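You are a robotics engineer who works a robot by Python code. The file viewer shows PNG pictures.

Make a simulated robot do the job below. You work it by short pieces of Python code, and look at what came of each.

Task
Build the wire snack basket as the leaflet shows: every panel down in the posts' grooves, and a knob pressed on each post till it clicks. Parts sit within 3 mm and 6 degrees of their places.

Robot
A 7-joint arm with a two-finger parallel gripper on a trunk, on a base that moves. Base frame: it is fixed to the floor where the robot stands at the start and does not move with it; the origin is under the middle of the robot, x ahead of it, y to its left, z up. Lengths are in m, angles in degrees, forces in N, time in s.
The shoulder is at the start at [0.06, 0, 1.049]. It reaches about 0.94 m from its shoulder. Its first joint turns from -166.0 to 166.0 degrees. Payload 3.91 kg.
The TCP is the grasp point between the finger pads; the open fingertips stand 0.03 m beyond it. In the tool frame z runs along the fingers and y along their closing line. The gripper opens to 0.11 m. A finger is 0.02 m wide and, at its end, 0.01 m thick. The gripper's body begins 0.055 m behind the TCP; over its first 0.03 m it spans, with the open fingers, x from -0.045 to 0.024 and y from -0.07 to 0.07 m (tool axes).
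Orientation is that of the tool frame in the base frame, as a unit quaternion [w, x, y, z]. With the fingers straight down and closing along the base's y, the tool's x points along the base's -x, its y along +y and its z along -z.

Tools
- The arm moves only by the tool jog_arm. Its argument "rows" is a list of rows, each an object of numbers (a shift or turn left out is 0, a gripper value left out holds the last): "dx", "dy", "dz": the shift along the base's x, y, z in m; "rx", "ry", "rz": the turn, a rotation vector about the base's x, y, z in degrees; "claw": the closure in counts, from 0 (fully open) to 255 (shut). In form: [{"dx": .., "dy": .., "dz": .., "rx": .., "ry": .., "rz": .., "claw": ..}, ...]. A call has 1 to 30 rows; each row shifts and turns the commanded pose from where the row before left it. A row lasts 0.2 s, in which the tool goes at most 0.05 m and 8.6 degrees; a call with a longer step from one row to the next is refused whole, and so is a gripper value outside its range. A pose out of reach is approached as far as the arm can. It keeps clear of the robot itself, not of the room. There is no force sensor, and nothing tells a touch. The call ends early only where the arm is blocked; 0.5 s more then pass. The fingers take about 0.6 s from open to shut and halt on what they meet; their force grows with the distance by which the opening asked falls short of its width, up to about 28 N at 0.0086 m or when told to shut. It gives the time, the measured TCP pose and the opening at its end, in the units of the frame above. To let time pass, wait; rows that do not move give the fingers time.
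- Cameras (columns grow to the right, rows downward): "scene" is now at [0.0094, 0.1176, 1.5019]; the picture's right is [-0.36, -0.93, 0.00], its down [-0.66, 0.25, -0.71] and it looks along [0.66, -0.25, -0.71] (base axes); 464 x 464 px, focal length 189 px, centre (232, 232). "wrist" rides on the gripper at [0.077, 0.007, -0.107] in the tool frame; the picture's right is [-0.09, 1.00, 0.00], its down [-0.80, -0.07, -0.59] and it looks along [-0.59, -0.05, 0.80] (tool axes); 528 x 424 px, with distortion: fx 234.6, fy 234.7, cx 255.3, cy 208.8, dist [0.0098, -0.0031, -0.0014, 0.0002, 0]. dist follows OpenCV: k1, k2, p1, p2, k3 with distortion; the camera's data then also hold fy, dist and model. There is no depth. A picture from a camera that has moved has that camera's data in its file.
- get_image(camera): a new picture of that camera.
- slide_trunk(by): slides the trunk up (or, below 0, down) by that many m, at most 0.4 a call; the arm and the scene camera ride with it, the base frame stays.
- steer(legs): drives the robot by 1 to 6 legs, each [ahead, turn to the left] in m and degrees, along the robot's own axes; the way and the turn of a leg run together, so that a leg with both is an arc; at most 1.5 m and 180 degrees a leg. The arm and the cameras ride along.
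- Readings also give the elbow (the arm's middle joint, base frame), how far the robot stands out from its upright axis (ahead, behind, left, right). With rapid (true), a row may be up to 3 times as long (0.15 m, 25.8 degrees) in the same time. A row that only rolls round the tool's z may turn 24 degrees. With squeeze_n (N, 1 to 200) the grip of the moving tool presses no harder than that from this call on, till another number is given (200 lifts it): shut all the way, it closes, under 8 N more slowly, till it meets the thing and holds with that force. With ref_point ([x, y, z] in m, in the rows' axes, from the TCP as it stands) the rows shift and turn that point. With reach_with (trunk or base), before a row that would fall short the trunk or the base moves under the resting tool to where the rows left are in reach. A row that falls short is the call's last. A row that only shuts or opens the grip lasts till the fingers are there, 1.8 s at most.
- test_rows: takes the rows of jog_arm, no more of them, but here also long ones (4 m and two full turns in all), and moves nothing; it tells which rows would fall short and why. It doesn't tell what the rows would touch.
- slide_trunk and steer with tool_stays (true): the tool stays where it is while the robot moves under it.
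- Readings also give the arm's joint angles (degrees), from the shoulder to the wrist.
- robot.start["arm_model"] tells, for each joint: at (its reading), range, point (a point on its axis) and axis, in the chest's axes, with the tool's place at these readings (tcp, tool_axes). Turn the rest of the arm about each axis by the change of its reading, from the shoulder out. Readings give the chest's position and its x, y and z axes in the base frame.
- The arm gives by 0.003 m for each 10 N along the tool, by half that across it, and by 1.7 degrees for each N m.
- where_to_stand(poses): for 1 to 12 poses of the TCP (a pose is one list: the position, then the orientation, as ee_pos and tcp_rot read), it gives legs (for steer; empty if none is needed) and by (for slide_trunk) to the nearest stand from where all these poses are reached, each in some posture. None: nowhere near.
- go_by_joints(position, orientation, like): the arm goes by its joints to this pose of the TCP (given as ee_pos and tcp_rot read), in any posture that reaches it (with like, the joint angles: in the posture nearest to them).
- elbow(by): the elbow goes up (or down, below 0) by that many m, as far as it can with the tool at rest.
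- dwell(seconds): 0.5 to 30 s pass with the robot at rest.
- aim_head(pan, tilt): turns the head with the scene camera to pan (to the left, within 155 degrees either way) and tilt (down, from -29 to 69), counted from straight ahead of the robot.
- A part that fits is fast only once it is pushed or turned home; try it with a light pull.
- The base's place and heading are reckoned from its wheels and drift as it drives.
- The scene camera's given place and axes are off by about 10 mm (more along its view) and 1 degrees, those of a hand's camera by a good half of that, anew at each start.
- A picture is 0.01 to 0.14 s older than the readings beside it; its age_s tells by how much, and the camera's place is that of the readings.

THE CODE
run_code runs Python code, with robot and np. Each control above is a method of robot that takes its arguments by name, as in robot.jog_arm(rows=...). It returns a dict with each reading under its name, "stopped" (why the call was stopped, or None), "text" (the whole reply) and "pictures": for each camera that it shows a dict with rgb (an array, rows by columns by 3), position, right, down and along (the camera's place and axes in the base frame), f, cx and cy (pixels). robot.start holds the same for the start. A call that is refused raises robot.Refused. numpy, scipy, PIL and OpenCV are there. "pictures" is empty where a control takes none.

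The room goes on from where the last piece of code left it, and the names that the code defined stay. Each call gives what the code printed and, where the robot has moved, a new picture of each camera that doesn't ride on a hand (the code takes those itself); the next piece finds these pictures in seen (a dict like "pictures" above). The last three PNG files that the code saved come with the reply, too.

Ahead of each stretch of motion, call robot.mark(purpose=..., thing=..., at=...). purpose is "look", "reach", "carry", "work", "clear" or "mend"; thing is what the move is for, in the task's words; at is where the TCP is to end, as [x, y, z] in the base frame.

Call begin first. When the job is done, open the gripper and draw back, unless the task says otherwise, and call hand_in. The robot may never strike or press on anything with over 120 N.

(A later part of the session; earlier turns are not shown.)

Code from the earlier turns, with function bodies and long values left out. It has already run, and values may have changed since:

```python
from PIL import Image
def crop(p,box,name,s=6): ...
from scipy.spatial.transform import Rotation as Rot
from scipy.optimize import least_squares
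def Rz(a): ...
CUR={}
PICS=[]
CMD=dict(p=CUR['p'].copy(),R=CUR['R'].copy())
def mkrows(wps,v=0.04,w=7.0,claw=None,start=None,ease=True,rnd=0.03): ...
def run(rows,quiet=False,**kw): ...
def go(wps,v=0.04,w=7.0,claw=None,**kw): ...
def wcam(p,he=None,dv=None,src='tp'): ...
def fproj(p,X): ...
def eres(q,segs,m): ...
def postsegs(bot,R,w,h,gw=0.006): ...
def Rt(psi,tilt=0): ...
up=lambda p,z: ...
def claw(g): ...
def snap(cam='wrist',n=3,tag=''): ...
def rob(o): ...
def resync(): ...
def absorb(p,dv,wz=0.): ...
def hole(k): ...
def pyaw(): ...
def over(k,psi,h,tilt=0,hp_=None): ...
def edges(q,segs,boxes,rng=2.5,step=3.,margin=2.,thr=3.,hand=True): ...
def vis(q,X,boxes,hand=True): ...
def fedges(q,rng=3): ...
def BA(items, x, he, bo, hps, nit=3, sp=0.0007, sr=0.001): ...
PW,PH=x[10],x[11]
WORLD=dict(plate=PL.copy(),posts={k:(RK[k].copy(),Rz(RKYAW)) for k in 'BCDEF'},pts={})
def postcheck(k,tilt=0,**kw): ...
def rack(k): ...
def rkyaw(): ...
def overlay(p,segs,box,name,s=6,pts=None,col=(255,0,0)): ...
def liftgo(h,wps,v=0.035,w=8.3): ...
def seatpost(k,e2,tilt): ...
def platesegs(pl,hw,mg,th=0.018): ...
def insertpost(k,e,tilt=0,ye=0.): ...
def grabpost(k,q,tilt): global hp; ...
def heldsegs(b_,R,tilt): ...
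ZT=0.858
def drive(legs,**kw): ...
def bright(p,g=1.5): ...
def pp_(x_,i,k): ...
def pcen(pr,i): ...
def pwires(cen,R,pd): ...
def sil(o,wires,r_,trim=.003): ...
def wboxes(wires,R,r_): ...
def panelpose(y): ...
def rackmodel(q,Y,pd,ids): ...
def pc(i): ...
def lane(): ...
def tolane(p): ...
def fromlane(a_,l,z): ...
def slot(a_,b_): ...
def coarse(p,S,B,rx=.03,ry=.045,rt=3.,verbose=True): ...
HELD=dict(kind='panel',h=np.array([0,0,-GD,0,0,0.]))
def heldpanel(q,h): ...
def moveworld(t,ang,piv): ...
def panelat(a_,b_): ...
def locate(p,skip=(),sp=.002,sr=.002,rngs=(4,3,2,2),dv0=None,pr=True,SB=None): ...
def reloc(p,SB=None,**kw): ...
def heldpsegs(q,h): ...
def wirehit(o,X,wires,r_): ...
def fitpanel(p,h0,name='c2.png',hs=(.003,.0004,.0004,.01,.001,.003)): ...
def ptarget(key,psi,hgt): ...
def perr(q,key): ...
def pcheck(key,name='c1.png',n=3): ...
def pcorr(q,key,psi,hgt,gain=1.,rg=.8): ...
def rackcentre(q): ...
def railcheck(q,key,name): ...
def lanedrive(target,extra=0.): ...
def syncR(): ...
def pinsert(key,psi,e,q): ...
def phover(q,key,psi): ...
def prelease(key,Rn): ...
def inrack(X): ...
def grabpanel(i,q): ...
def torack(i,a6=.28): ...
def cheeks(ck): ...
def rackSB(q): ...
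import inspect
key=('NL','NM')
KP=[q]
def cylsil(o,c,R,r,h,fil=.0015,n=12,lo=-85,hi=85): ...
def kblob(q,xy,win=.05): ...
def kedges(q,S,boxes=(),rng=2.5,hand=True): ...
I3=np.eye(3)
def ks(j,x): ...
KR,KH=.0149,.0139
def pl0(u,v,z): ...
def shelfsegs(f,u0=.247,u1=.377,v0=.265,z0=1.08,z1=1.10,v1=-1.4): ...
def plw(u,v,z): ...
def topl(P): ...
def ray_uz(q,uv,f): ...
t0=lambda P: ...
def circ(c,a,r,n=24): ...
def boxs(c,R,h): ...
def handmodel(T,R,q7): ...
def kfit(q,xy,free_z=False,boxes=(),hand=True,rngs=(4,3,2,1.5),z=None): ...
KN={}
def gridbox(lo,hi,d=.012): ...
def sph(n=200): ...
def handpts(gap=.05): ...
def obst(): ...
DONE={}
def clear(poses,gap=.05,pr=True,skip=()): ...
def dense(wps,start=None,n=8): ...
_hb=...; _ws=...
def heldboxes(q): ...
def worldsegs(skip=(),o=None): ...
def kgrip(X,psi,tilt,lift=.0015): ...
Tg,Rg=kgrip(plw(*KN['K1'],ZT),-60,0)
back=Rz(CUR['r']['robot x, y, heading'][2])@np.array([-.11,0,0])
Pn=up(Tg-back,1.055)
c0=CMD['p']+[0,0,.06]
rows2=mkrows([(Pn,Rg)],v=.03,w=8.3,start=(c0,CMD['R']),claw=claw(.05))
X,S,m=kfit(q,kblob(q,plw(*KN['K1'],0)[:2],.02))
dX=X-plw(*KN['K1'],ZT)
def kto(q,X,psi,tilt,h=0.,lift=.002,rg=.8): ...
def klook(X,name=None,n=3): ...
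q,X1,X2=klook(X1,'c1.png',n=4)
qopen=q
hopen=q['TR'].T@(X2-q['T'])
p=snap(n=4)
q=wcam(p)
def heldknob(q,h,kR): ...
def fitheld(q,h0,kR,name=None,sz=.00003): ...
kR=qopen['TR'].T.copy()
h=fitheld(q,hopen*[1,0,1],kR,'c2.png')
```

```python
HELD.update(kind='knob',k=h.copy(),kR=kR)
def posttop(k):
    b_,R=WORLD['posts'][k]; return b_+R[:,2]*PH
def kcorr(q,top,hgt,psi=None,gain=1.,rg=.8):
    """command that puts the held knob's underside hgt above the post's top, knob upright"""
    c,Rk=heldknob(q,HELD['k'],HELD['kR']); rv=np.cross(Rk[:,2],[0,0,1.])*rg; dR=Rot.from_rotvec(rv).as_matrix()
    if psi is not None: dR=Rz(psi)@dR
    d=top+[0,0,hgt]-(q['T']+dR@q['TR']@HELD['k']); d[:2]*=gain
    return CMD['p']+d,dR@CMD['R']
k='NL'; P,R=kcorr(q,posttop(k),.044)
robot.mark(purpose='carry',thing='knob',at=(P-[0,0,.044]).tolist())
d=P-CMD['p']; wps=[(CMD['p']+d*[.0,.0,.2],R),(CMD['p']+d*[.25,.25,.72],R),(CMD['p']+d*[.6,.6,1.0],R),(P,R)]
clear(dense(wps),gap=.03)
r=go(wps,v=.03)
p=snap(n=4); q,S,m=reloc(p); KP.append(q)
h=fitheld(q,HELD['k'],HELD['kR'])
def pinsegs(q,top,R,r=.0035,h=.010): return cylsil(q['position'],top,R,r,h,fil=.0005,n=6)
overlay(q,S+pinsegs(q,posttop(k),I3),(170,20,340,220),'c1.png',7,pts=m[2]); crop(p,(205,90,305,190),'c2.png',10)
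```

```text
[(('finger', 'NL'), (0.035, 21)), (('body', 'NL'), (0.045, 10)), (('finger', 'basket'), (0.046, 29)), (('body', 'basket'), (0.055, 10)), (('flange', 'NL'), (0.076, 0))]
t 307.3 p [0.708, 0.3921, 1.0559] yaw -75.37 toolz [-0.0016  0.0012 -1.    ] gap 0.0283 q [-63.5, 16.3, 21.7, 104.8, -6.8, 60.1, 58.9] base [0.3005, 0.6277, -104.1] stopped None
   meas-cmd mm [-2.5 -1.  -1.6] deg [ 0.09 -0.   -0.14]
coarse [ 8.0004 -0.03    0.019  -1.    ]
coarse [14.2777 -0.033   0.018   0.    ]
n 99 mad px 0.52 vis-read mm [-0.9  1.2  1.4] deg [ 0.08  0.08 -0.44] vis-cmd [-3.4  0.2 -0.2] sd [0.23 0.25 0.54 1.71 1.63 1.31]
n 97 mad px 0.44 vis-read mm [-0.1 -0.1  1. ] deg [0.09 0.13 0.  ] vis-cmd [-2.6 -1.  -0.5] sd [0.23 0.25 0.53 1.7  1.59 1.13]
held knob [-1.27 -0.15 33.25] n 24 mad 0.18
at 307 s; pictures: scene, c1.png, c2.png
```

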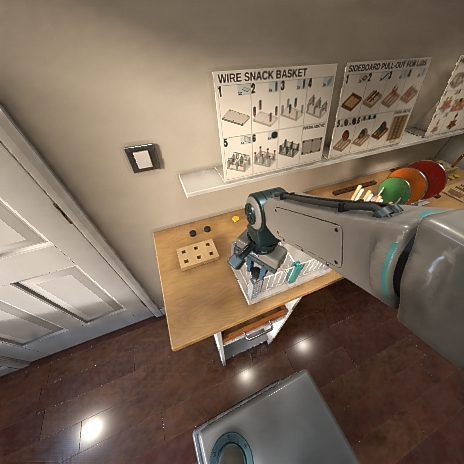

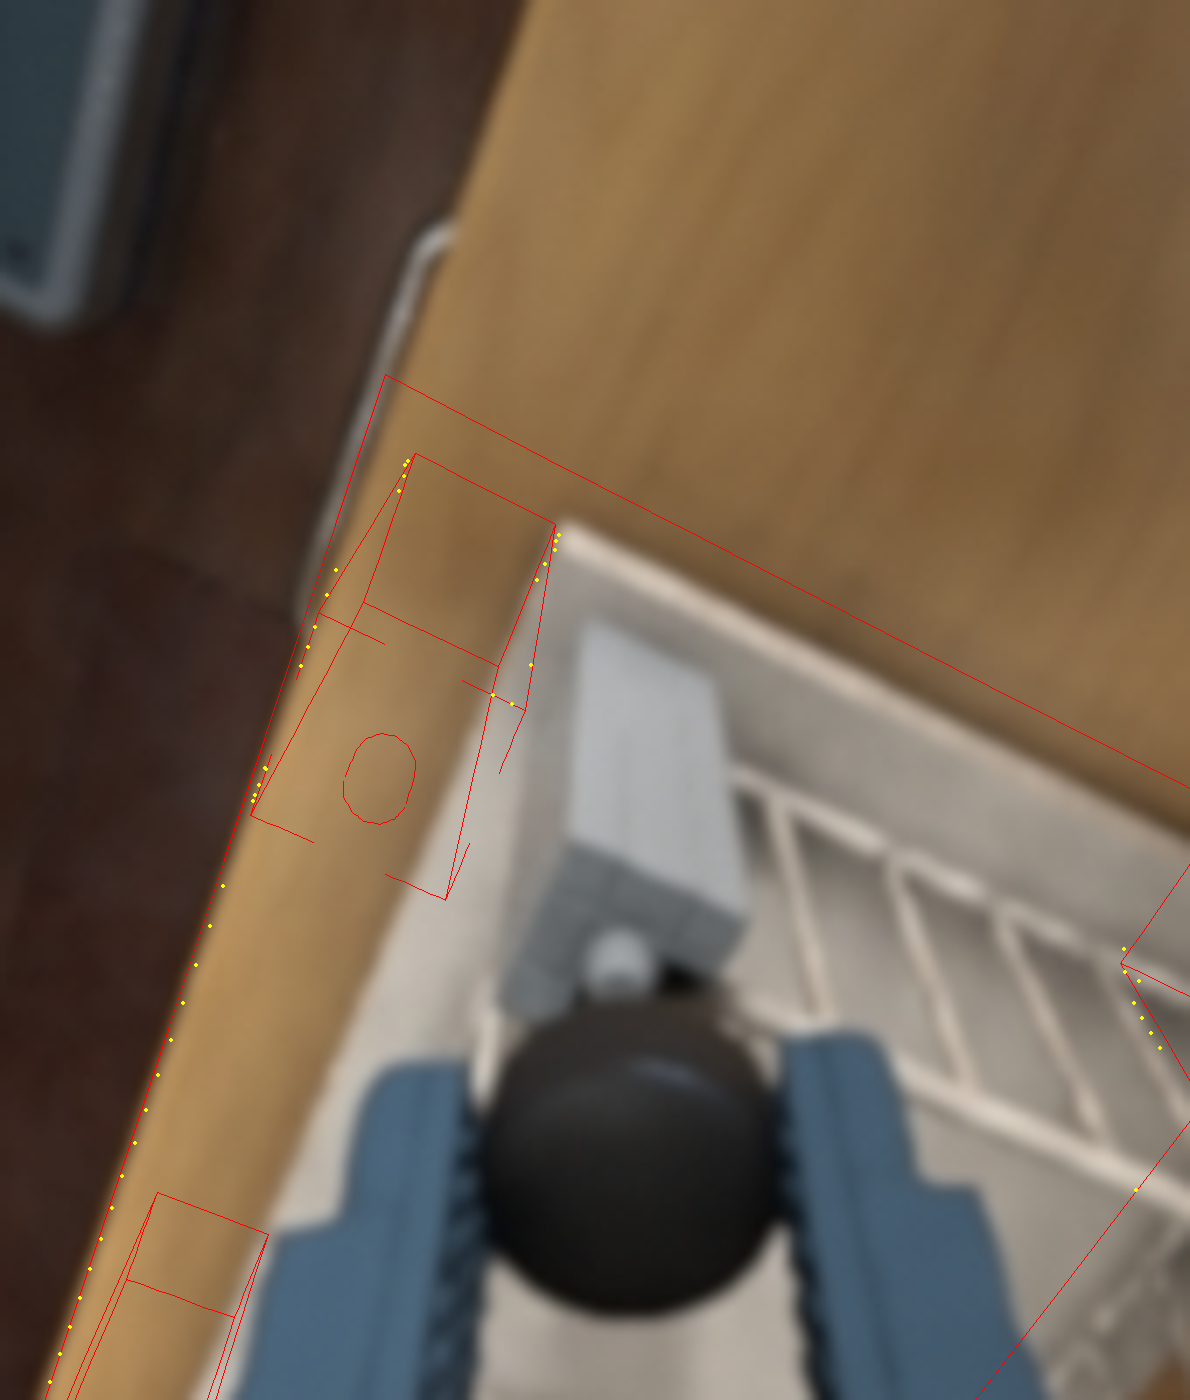

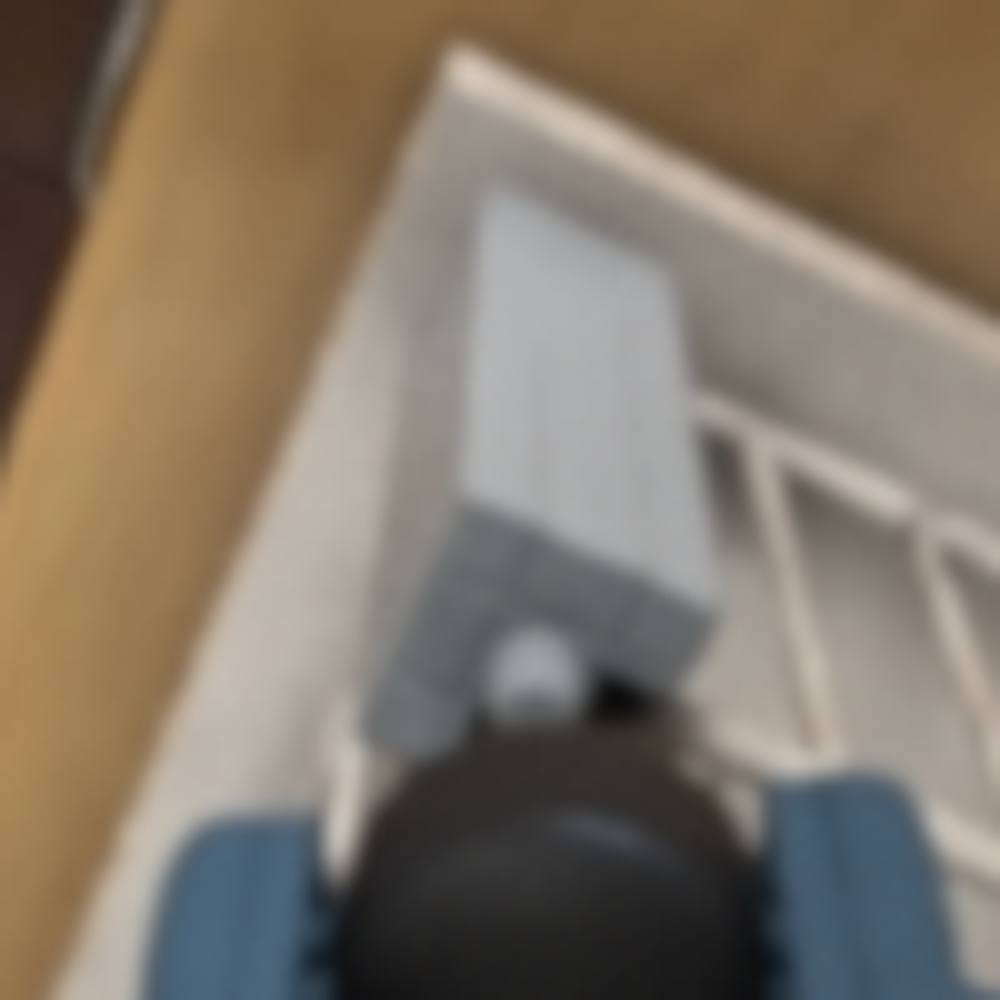

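```python
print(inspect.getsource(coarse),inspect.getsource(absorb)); print(WORLD['plate'])
moveworld(np.array([.033,-.018,0]),0.,hole('NL')); 
q,S,m=reloc(p,rx=.006,ry=.006,rt=1.); KP[-1]=q; print(WORLD['plate'])
overlay(q,S+pinsegs(q,posttop(k),I3),(150,20,420,250),'c1.png',5,pts=m[2])
```

```text
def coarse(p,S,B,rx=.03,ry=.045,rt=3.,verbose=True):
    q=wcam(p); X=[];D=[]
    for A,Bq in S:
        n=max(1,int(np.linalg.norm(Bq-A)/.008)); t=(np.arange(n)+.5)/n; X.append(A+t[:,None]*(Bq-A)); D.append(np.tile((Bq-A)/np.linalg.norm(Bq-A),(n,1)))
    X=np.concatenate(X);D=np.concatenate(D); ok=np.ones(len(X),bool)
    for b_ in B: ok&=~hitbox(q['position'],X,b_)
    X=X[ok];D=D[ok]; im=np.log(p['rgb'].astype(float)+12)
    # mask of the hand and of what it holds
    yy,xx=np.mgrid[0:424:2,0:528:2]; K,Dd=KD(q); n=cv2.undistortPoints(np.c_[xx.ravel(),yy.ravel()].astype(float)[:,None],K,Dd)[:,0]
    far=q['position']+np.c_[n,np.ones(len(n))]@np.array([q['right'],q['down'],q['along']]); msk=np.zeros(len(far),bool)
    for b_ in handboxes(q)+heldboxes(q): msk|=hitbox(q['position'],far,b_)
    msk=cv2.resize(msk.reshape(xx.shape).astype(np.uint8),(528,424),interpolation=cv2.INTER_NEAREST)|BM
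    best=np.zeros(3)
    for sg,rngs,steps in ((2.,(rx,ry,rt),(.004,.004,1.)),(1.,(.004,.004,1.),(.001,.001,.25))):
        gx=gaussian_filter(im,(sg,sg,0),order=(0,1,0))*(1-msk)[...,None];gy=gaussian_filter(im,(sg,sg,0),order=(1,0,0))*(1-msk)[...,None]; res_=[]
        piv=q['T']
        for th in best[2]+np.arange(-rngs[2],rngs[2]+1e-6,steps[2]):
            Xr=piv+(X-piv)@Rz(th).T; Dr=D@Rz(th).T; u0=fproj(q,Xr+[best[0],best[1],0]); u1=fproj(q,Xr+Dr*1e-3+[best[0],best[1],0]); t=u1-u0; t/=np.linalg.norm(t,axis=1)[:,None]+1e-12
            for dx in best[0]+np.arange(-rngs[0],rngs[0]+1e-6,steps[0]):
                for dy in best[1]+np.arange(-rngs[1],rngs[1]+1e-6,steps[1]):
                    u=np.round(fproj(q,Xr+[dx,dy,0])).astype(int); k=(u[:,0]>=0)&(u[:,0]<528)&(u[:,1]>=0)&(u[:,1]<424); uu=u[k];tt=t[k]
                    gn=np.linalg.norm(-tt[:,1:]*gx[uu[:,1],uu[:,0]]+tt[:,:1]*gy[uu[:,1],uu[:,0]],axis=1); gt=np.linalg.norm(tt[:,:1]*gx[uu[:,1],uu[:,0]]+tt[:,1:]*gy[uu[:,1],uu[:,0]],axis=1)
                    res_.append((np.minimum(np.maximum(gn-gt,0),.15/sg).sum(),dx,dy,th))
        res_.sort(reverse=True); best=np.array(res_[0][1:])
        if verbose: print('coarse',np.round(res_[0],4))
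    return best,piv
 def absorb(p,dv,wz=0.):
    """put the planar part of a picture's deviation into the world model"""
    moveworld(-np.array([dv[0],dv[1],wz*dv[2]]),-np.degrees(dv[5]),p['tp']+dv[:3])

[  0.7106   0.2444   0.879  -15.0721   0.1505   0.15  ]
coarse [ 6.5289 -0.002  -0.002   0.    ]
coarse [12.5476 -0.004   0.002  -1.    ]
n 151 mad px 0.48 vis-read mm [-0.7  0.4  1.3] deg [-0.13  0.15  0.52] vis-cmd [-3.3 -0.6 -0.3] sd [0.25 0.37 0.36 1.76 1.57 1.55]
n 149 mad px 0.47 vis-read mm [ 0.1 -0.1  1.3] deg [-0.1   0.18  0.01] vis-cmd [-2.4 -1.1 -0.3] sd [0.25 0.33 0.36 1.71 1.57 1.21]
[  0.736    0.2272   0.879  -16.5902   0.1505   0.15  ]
at 307 s; pictures: c1.png
```

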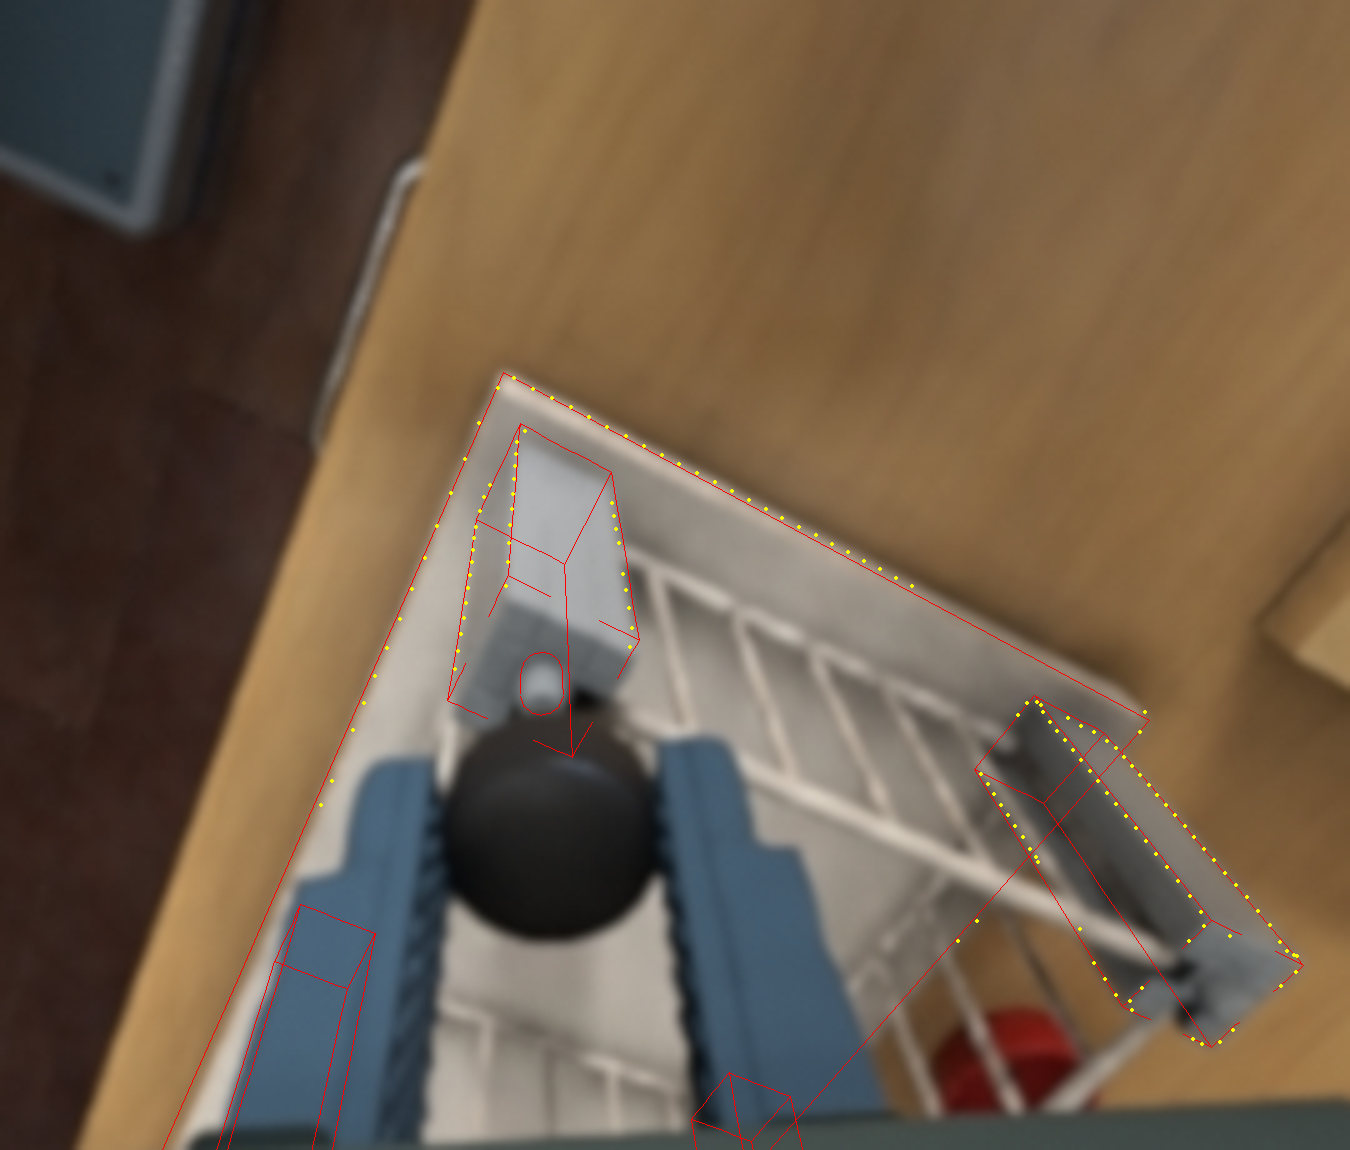

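```python
def setplate(x,y,yaw):
    pl=WORLD['plate']; c=np.array([pl[0],pl[1],0.]); moveworld(np.array([x-c[0],y-c[1],0]),yaw-pl[3],c)
def locate2(p,rng=.003,yaws=(0.,),z0=.0008,pr=True,**kw):
    res=[]
    for yw in yaws:
      for dx in (-rng,0,rng):
        for dy in (-rng,0,rng):
            q,S,m=locate(p,dv0=np.array([dx,dy,z0,0,0,np.radians(yw)]),rngs=(2.5,2,1.5),pr=False,**kw); e=eres(q,S,m)
            res.append((float(np.exp(-(e/.4)**2).sum()),p['dv'].copy()))
    res.sort(key=lambda a:-a[0]); 
    if pr: print('scores',[round(a[0]) for a in res])
    return locate(p,dv0=res[0][1],rngs=(1.5,),pr=pr,**kw)
def reloc2(p,rng=.003,yaws=(0.,)):
    q,S,m=locate2(p,rng,yaws,sp=np.array([.01,.01,.002]),sr=np.array([.002,.002,.01])); absorb(p,p['dv']); p['dv']=p['dv']*[0,0,1,1,1,0]
    return locate(p,rngs=(1.5,),dv0=p['dv'])
setplate(.7416,.2276,-15.5086); q,S,m=reloc2(p); KP[-1]=q; print(WORLD['plate'])
overlay(q,S+pinsegs(q,posttop(k),I3),(150,20,420,250),'c1.png',5,pts=m[2])
```

```text
scores [107, 107, 70, 66, 64, 55, 55, 45, 36]
n 165 mad px 0.18 vis-read mm [1.7 2.9 1.6] deg [ 0.04 -0.15  0.09] vis-cmd [-0.8  2.   0.1] sd [0.19 0.26 0.37 1.38 1.42 1.09]
n 164 mad px 0.19 vis-read mm [0.  0.  1.6] deg [ 0.03 -0.15  0.  ] vis-cmd [-2.5 -1.   0. ] sd [0.19 0.25 0.36 1.38 1.41 0.96]
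[  0.7396   0.2246   0.879  -15.5963   0.1505   0.15  ]
at 307 s; pictures: c1.png
```

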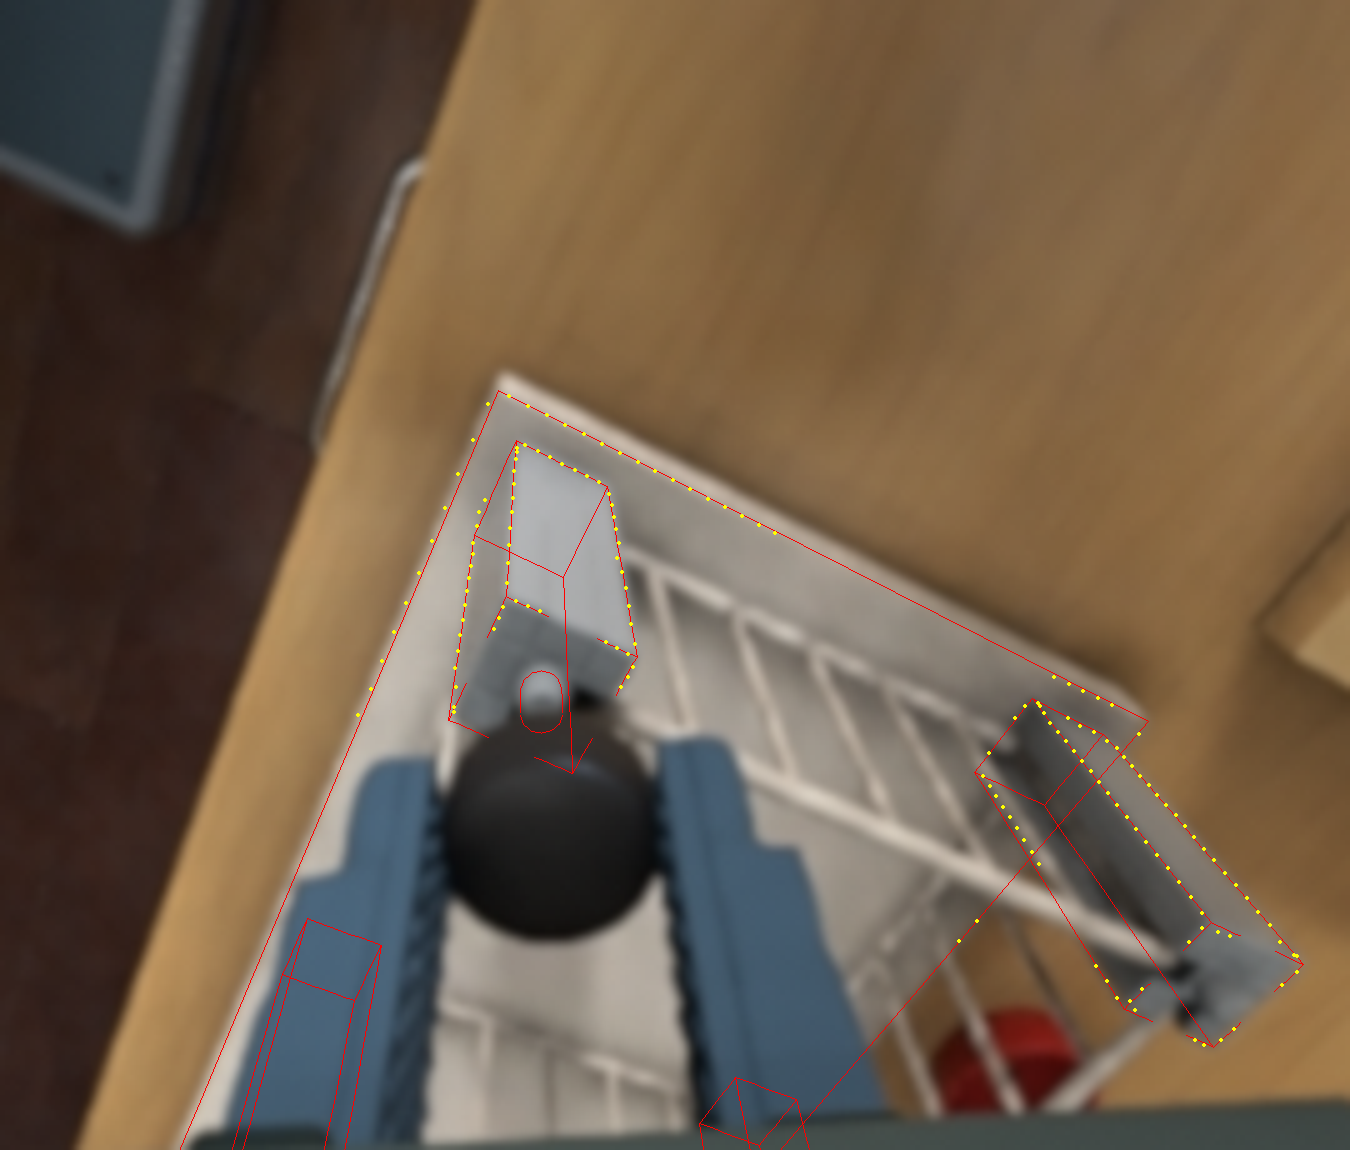

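```python
def postfit(q,k,name=None,free_z=False,pr=True,z0=0.):
    b0,R0_=WORLD['posts'][k]; B=worldsegs((k,))[1]+heldboxes(q)
    def f(y):
        b_=b0+[y[0],y[1],y[5]]; R=Rot.from_rotvec([-y[3]/PH,y[2]/PH,y[4]]).as_matrix()@R0_
        s_,bx=postsegs(b_,R,PW,PH,gw=.009); return s_,bx,b_+R[:,2]*PH
    x=np.zeros(6); x[5]=z0; sg=np.array([.0007,.0007,.0007,.0007,.02,.004 if free_z else .0001])
    for rng in (2.5,2,1.5):
        S,bx,_=f(x); m=edges(q,S,B+[bx],rng=rng,step=2,margin=1.5)
        wt=np.where(np.isin(m[0]%4,(1,2)),2.,1.)
        so=least_squares(lambda y:np.r_[rob(eres(q,f(y)[0],m)/.6)*wt,(y-[0,0,0,0,0,z0])/sg],x,x_scale=.01); x=so.x
    S,bx,top=f(x); e=eres(q,S,m)
    if pr: print('   post',k,'top-model mm',((top-posttop(k))*1000).round(2),'foot',(x[:2]*1000).round(2),'yaw %.1f'%np.degrees(x[4]),'n',len(e),'mad %.2f'%np.median(abs(e)))
    if name:
        uv=fproj(q,np.array([top]))[0].astype(int); overlay(q,S,(uv[0]-70,uv[1]-85,uv[0]+70,uv[1]+55),name,7,pts=m[2])
    return top
top=postfit(q,k); c,Rk=heldknob(q,HELD['k'],HELD['kR']); print('knob-top',((c-top)*1000).round(2),Rk[:,2].round(4))
# pin size from older close views
i0=[i for i,p_ in enumerate(PICS) if p_['cam']=='wrist']
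W=Image.new('RGB',(1500,1000))
for j,(pp,box) in enumerate([(PICS[23],(360,120,420,180)),(PICS[23],(135,200,195,260)),(PICS[22],(230,130,290,190)),(PICS[34],(230,130,290,190)),(PICS[34],(420,60,480,120)),(KP[2],(205,10,275,80))]):
    W.paste(Image.fromarray(pp['rgb']).crop(box).resize((500,500),Image.BICUBIC),(500*(j%3),500*(j//3)))
W.save('c2.png')
```

```text
post NL top-model mm [ 0.23  0.01 -0.01] foot [-0.06  0.07] yaw -0.2 n 81 mad 0.15
knob-top [ 0.57  1.63 42.56] [-0.003  -0.0014  1.    ]
at 307 s; pictures: c2.png
```

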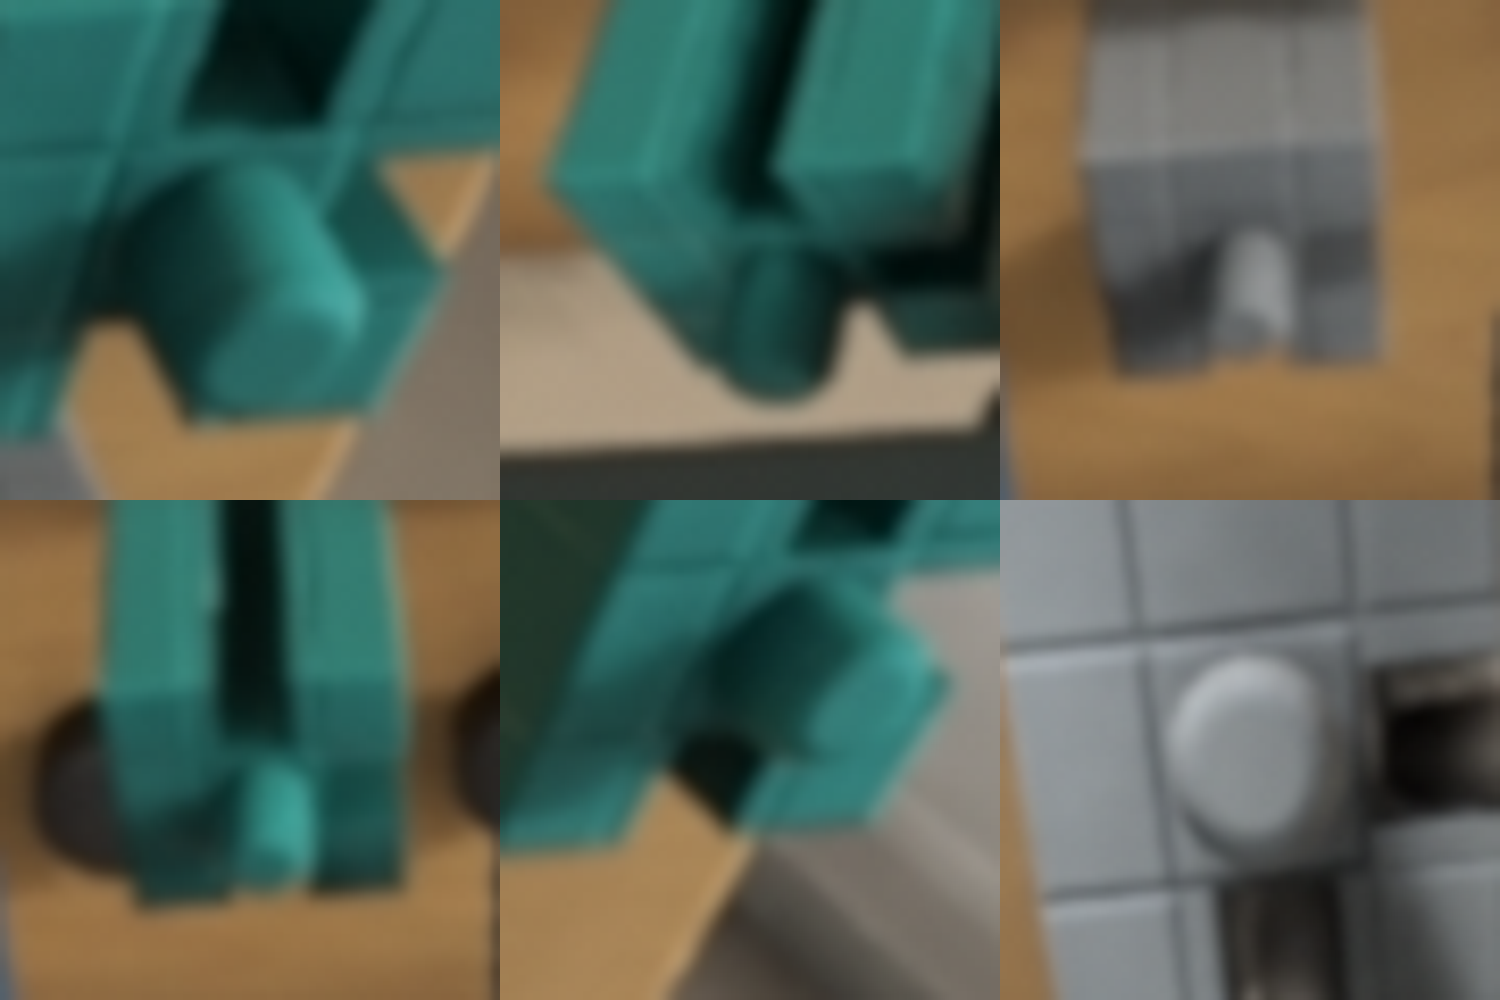

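```python
def kcheck(k,name=None,n=3,dv0=None,free_z=False,z0=0.):
    p=snap(n=n); q,S,m=locate2(p,rng=.002,pr=False); KP.append(q)
    e=eres(q,S,m); print('n',len(e),'mad %.2f'%np.median(abs(e)),'vis-read',(p['dv'][:3]*1000).round(1),'vis-cmd',((q['T']-CMD['p'])*1000).round(1))
    top=postfit(q,k,name,free_z=free_z,z0=z0); c,Rk=heldknob(q,HELD['k'],HELD['kR']); e=c-top
    print('   knob-top mm',(e*1000).round(2),'up',Rk[:2,2].round(4),'gap',CUR['gap']); return e,top,q
r=go([kcorr(q,top,.012)],v=.014,quiet=True)
e,top,q=kcheck(k,'c1.png'); h=fitheld(q,HELD['k'],HELD['kR'])
```

```text
n 150 mad 0.15 vis-read [-0.5 -1.2  1.1] vis-cmd [-3.  -2.2  0.3]
   post NL top-model mm [ 0.2   0.05 -0.  ] foot [-0.07 -0.01] yaw -0.0 n 80 mad 0.08
   knob-top mm [-0.46 -1.3  12.26] up [-0.0014 -0.0008] gap 0.0283
held knob [-1.36 -0.12 33.25] n 29 mad 0.07
at 309 s; pictures: scene, c1.png
```

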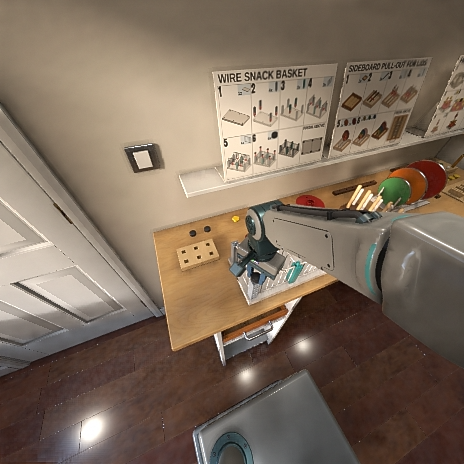

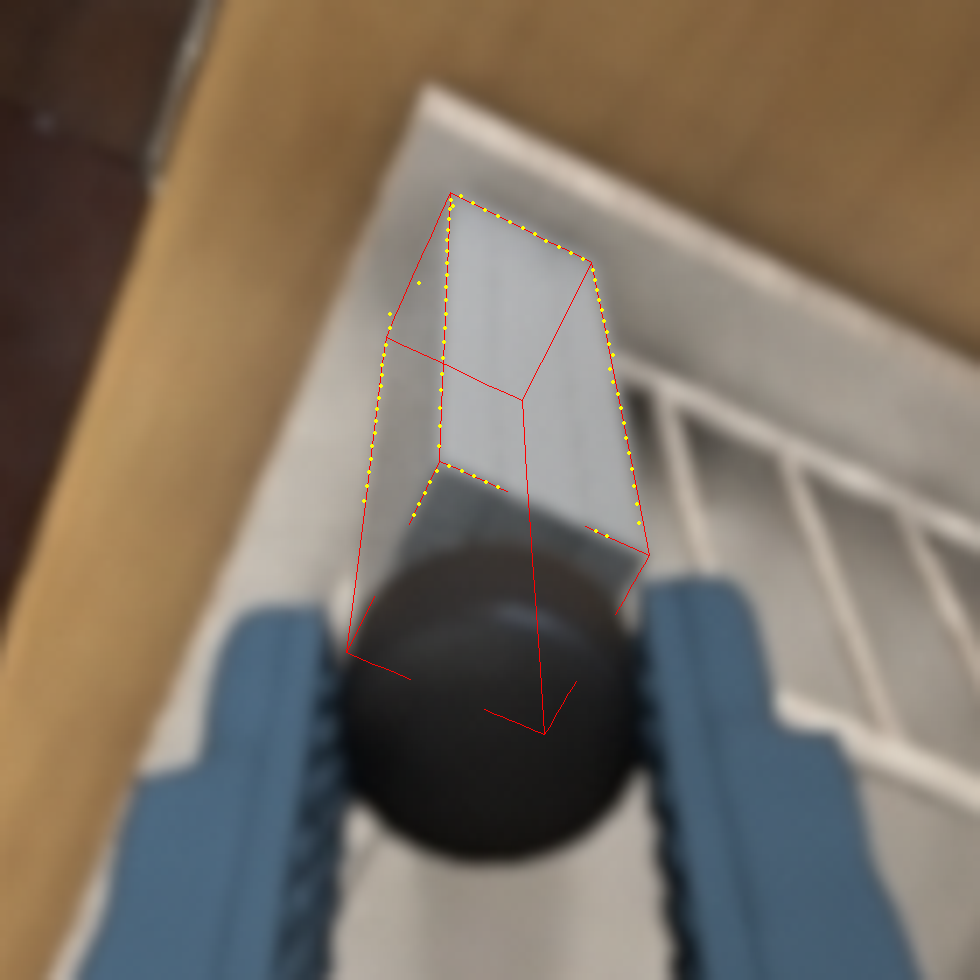

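```python
P,R=kcorr(q,top,.002,gain=.85,rg=0)
r=go([(up(P,CMD['p'][2]-.002),R),(P,R)],v=.004,quiet=True)
e,top,q=kcheck(k,'c1.png'); h=fitheld(q,HELD['k'],HELD['kR'])
```

```text
n 143 mad 0.14 vis-read [-0.6 -3.3  0.8] vis-cmd [-3.  -2.6 -0.4]
   post NL top-model mm [ 0.03 -0.01 -0.  ] foot [ 0.19 -0.17] yaw -0.0 n 67 mad 0.09
   knob-top mm [ 0.19 -0.55  1.25] up [-0.0017  0.0007] gap 0.0283
held knob [-1.26 -0.02 33.25] n 29 mad 0.12
at 310 s; pictures: scene, c1.png
```

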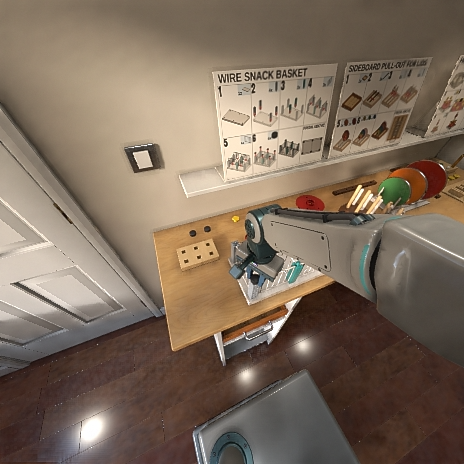

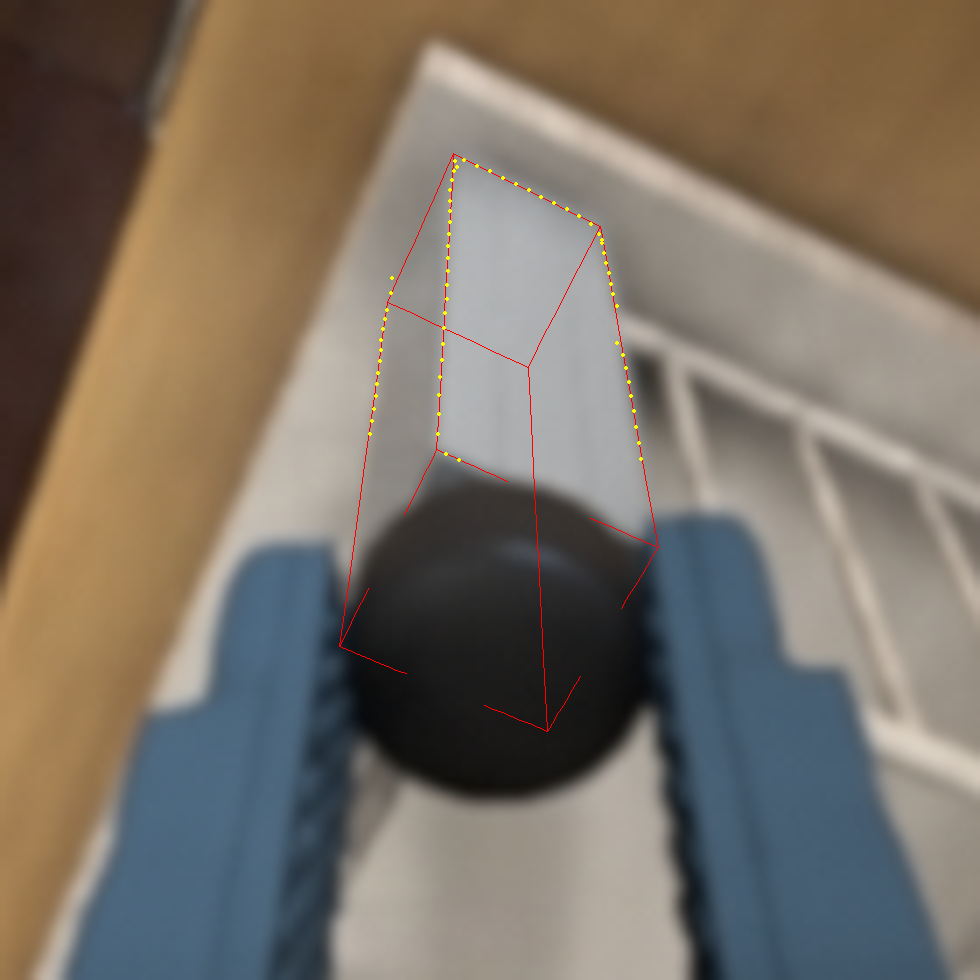

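```python
robot.mark(purpose='work',thing='knob',at=(q['T']-[0,0,e[2]]).tolist())
r=go([(CMD['p']+[0,.0002,-e[2]-.008],CMD['R'])],v=.003)
e,top,q=kcheck(k,'c1.png'); h=fitheld(q,HELD['k'],HELD['kR'])
```

```text
t 311.1 p [0.7095, 0.3915, 1.0151] yaw -75.30 toolz [ 0.0032 -0.0024 -1.    ] gap 0.0284 q [-64.0, 19.4, 21.1, 108.3, -8.5, 53.6, 60.2] base [0.3005, 0.6277, -104.1] stopped None
   meas-cmd mm [-0.9 -1.3  7.7] deg [-0.05 -0.41 -0.07]
n 140 mad 0.13 vis-read [-2.2 -0.9 -1.3] vis-cmd [-3.1 -2.2  6.4]
   post NL top-model mm [ 0.04 -0.07  0.  ] foot [ 0.12 -0.24] yaw 0.0 n 72 mad 0.09
   knob-top mm [ 0.13  0.08 -1.16] up [-0.0048  0.0013] gap 0.0284
held knob [-1.23 -0.02 33.25] n 29 mad 0.09
at 311 s; pictures: scene, c1.png
```

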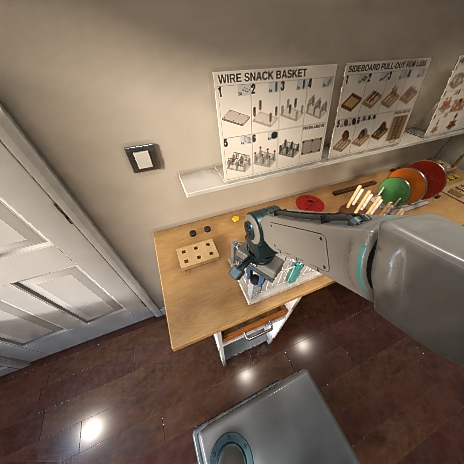

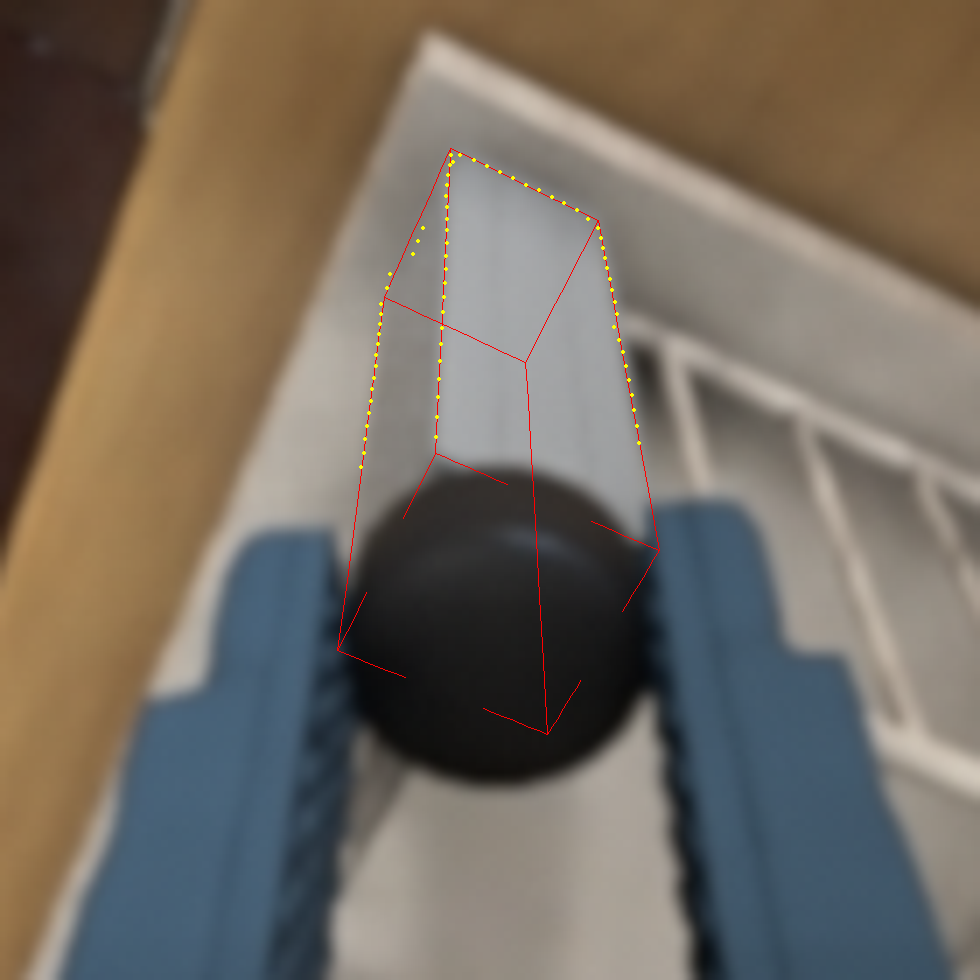

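```python
qpress=q; zc=CMD['p'][2]
r=go([(CMD['p']+[0,0,.0068+.003],CMD['R'])],v=.005)
p=snap(n=4); q,S,m=locate2(p,rng=.002,skip=(k,)); KP.append(q); print('hand rose',((q['T']-qpress['T'])*1000).round(2))
top=postfit(q,k,None,free_z=True,z0=.0015)
W=Image.new('RGB',(1600,900))
for j,qq in enumerate((qpress,q)):
    overlay(bright(qq,1.3),postsegs(*WORLD['posts'][k],PW,PH)[0],(215,95,295,185),'tmp.png',10); W.paste(Image.open('tmp.png'),(800*j,0))
W.save('c1.png')
```

```text
t 311.9 p [0.7081, 0.392, 1.0183] yaw -75.46 toolz [ 0.  0. -1.] gap 0.0283 q [-63.9, 19.0, 21.2, 108.0, -8.3, 54.4, 60.0] base [0.3005, 0.6277, -104.1] stopped None
   meas-cmd mm [-2.3 -0.8  1.1] deg [ 0.09 -0.23 -0.23]
scores [72, 71, 71, 71, 71, 71, 47, 26, 22]
n 98 mad px 0.15 vis-read mm [ 0.3 -2.7 -1.1] deg [ 0.07  0.02 -0.07] vis-cmd [-2.  -3.4 -0. ] sd [0.33 0.27 0.49 1.65 1.75 1.2 ]
hand rose [ 1.12 -1.23  3.39]
   post NL top-model mm [ 0.94 -0.44  0.5 ] foot [ 0.93 -0.26] yaw -0.2 n 73 mad 0.10
at 312 s; pictures: scene, tmp.png, c1.png
```

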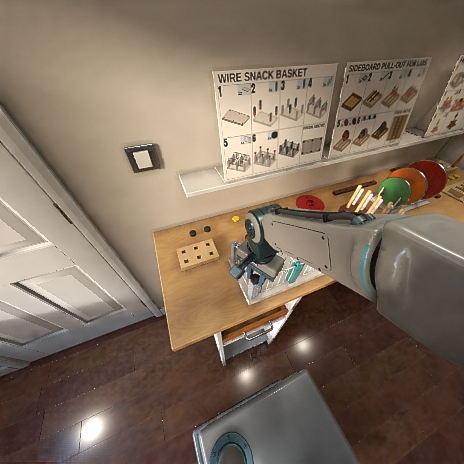

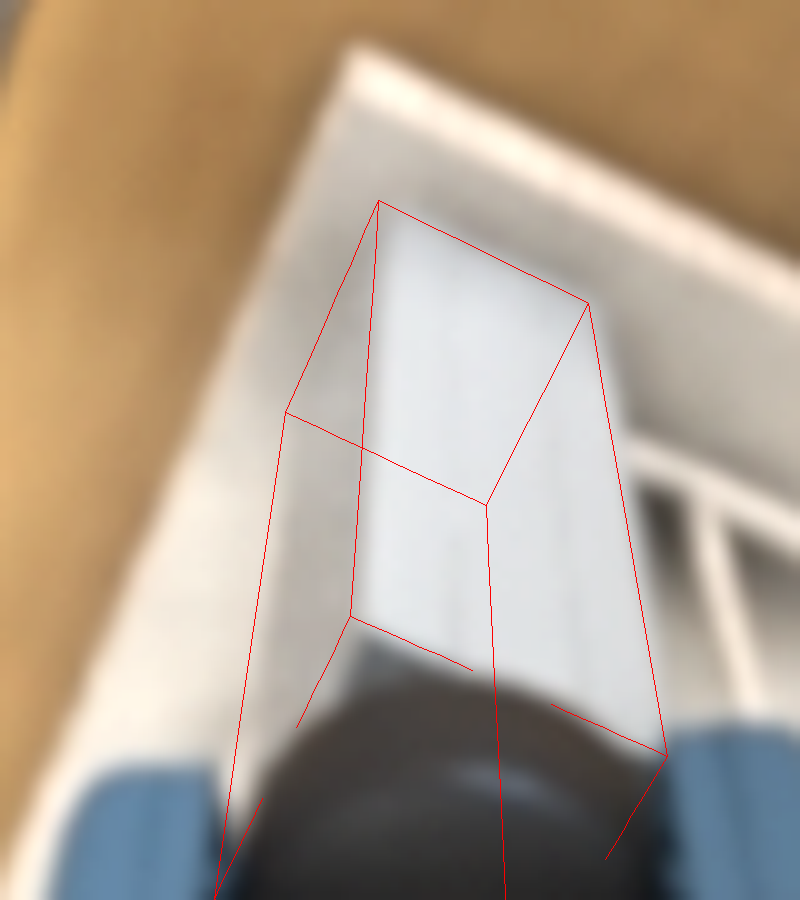

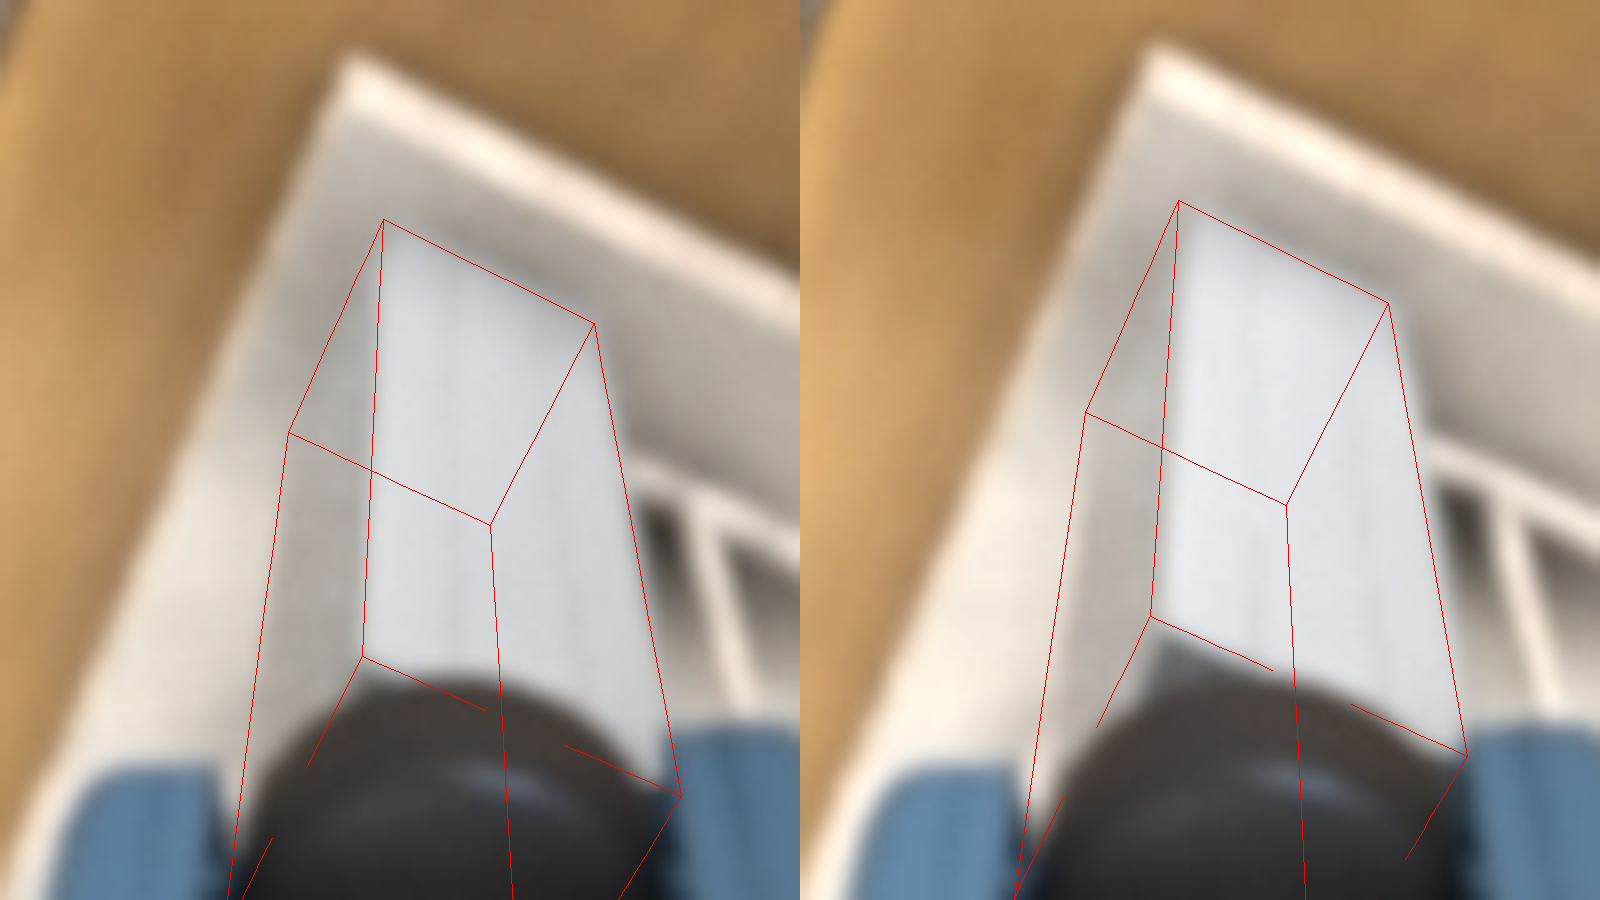

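```python
robot.mark(purpose='mend',thing='knob',at=qpress['T'].tolist())
r=go([(CMD['p']+[-.0004,.0005,.008],CMD['R'])],v=.005,quiet=True)
e,top,q=kcheck(k,None)
P,R=kcorr(q,top,.002,gain=.7,rg=0)
r=go([(up(P,CMD['p'][2]-.002),R),(P,R)],v=.004,quiet=True)
e,top,q=kcheck(k,None)
assert e[2]<.004
robot.mark(purpose='work',thing='knob',at=qpress['T'].tolist())
r=go([(CMD['p']+[-e[0]*.5,-e[1]*.5,-e[2]-.0012-.012],CMD['R'])],v=.003)
e,top,q=kcheck(k,'c1.png'); h=fitheld(q,HELD['k'],HELD['kR'])
```

```text
n 145 mad 0.15 vis-read [-1.8 -0.4 -0.7] vis-cmd [-3.3 -2.9 -0. ]
   post NL top-model mm [ 0.05 -0.07 -0.  ] foot [ 0.05 -0.05] yaw -0.2 n 75 mad 0.09
   knob-top mm [-0.56 -0.03 10.21] up [-0.0026  0.0001] gap 0.0283
n 145 mad 0.15 vis-read [-0.4 -1.9 -1.6] vis-cmd [-2.9 -3.4 -0.2]
   post NL top-model mm [-0.01 -0.23 -0.  ] foot [ 0.18 -0.03] yaw -0.1 n 70 mad 0.09
   knob-top mm [ 0.28 -0.38  1.82] up [-0.0016  0.0005] gap 0.0283
t 315.5 p [0.7085, 0.3928, 1.0128] yaw -75.46 toolz [ 0.0019 -0.004  -1.    ] gap 0.0283 q [-64.2, 19.5, 21.1, 108.3, -8.8, 53.6, 60.5] base [0.3005, 0.6277, -104.1] stopped None
   meas-cmd mm [-1.8 -0.7 10.8] deg [-0.14 -0.34 -0.23]
n 137 mad 0.14 vis-read [-1.1 -2.1  0.9] vis-cmd [-2.9 -2.8 11.8]
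   post NL top-model mm [0.07 0.04 0.  ] foot [ 0.03 -0.06] yaw -0.0 n 69 mad 0.08
   knob-top mm [ 0.15  0.01 -1.2 ] up [-0.0052  0.0044] gap 0.0283
held knob [-1.19 -0.03 33.25] n 29 mad 0.09
at 316 s; pictures: scene, c1.png
```

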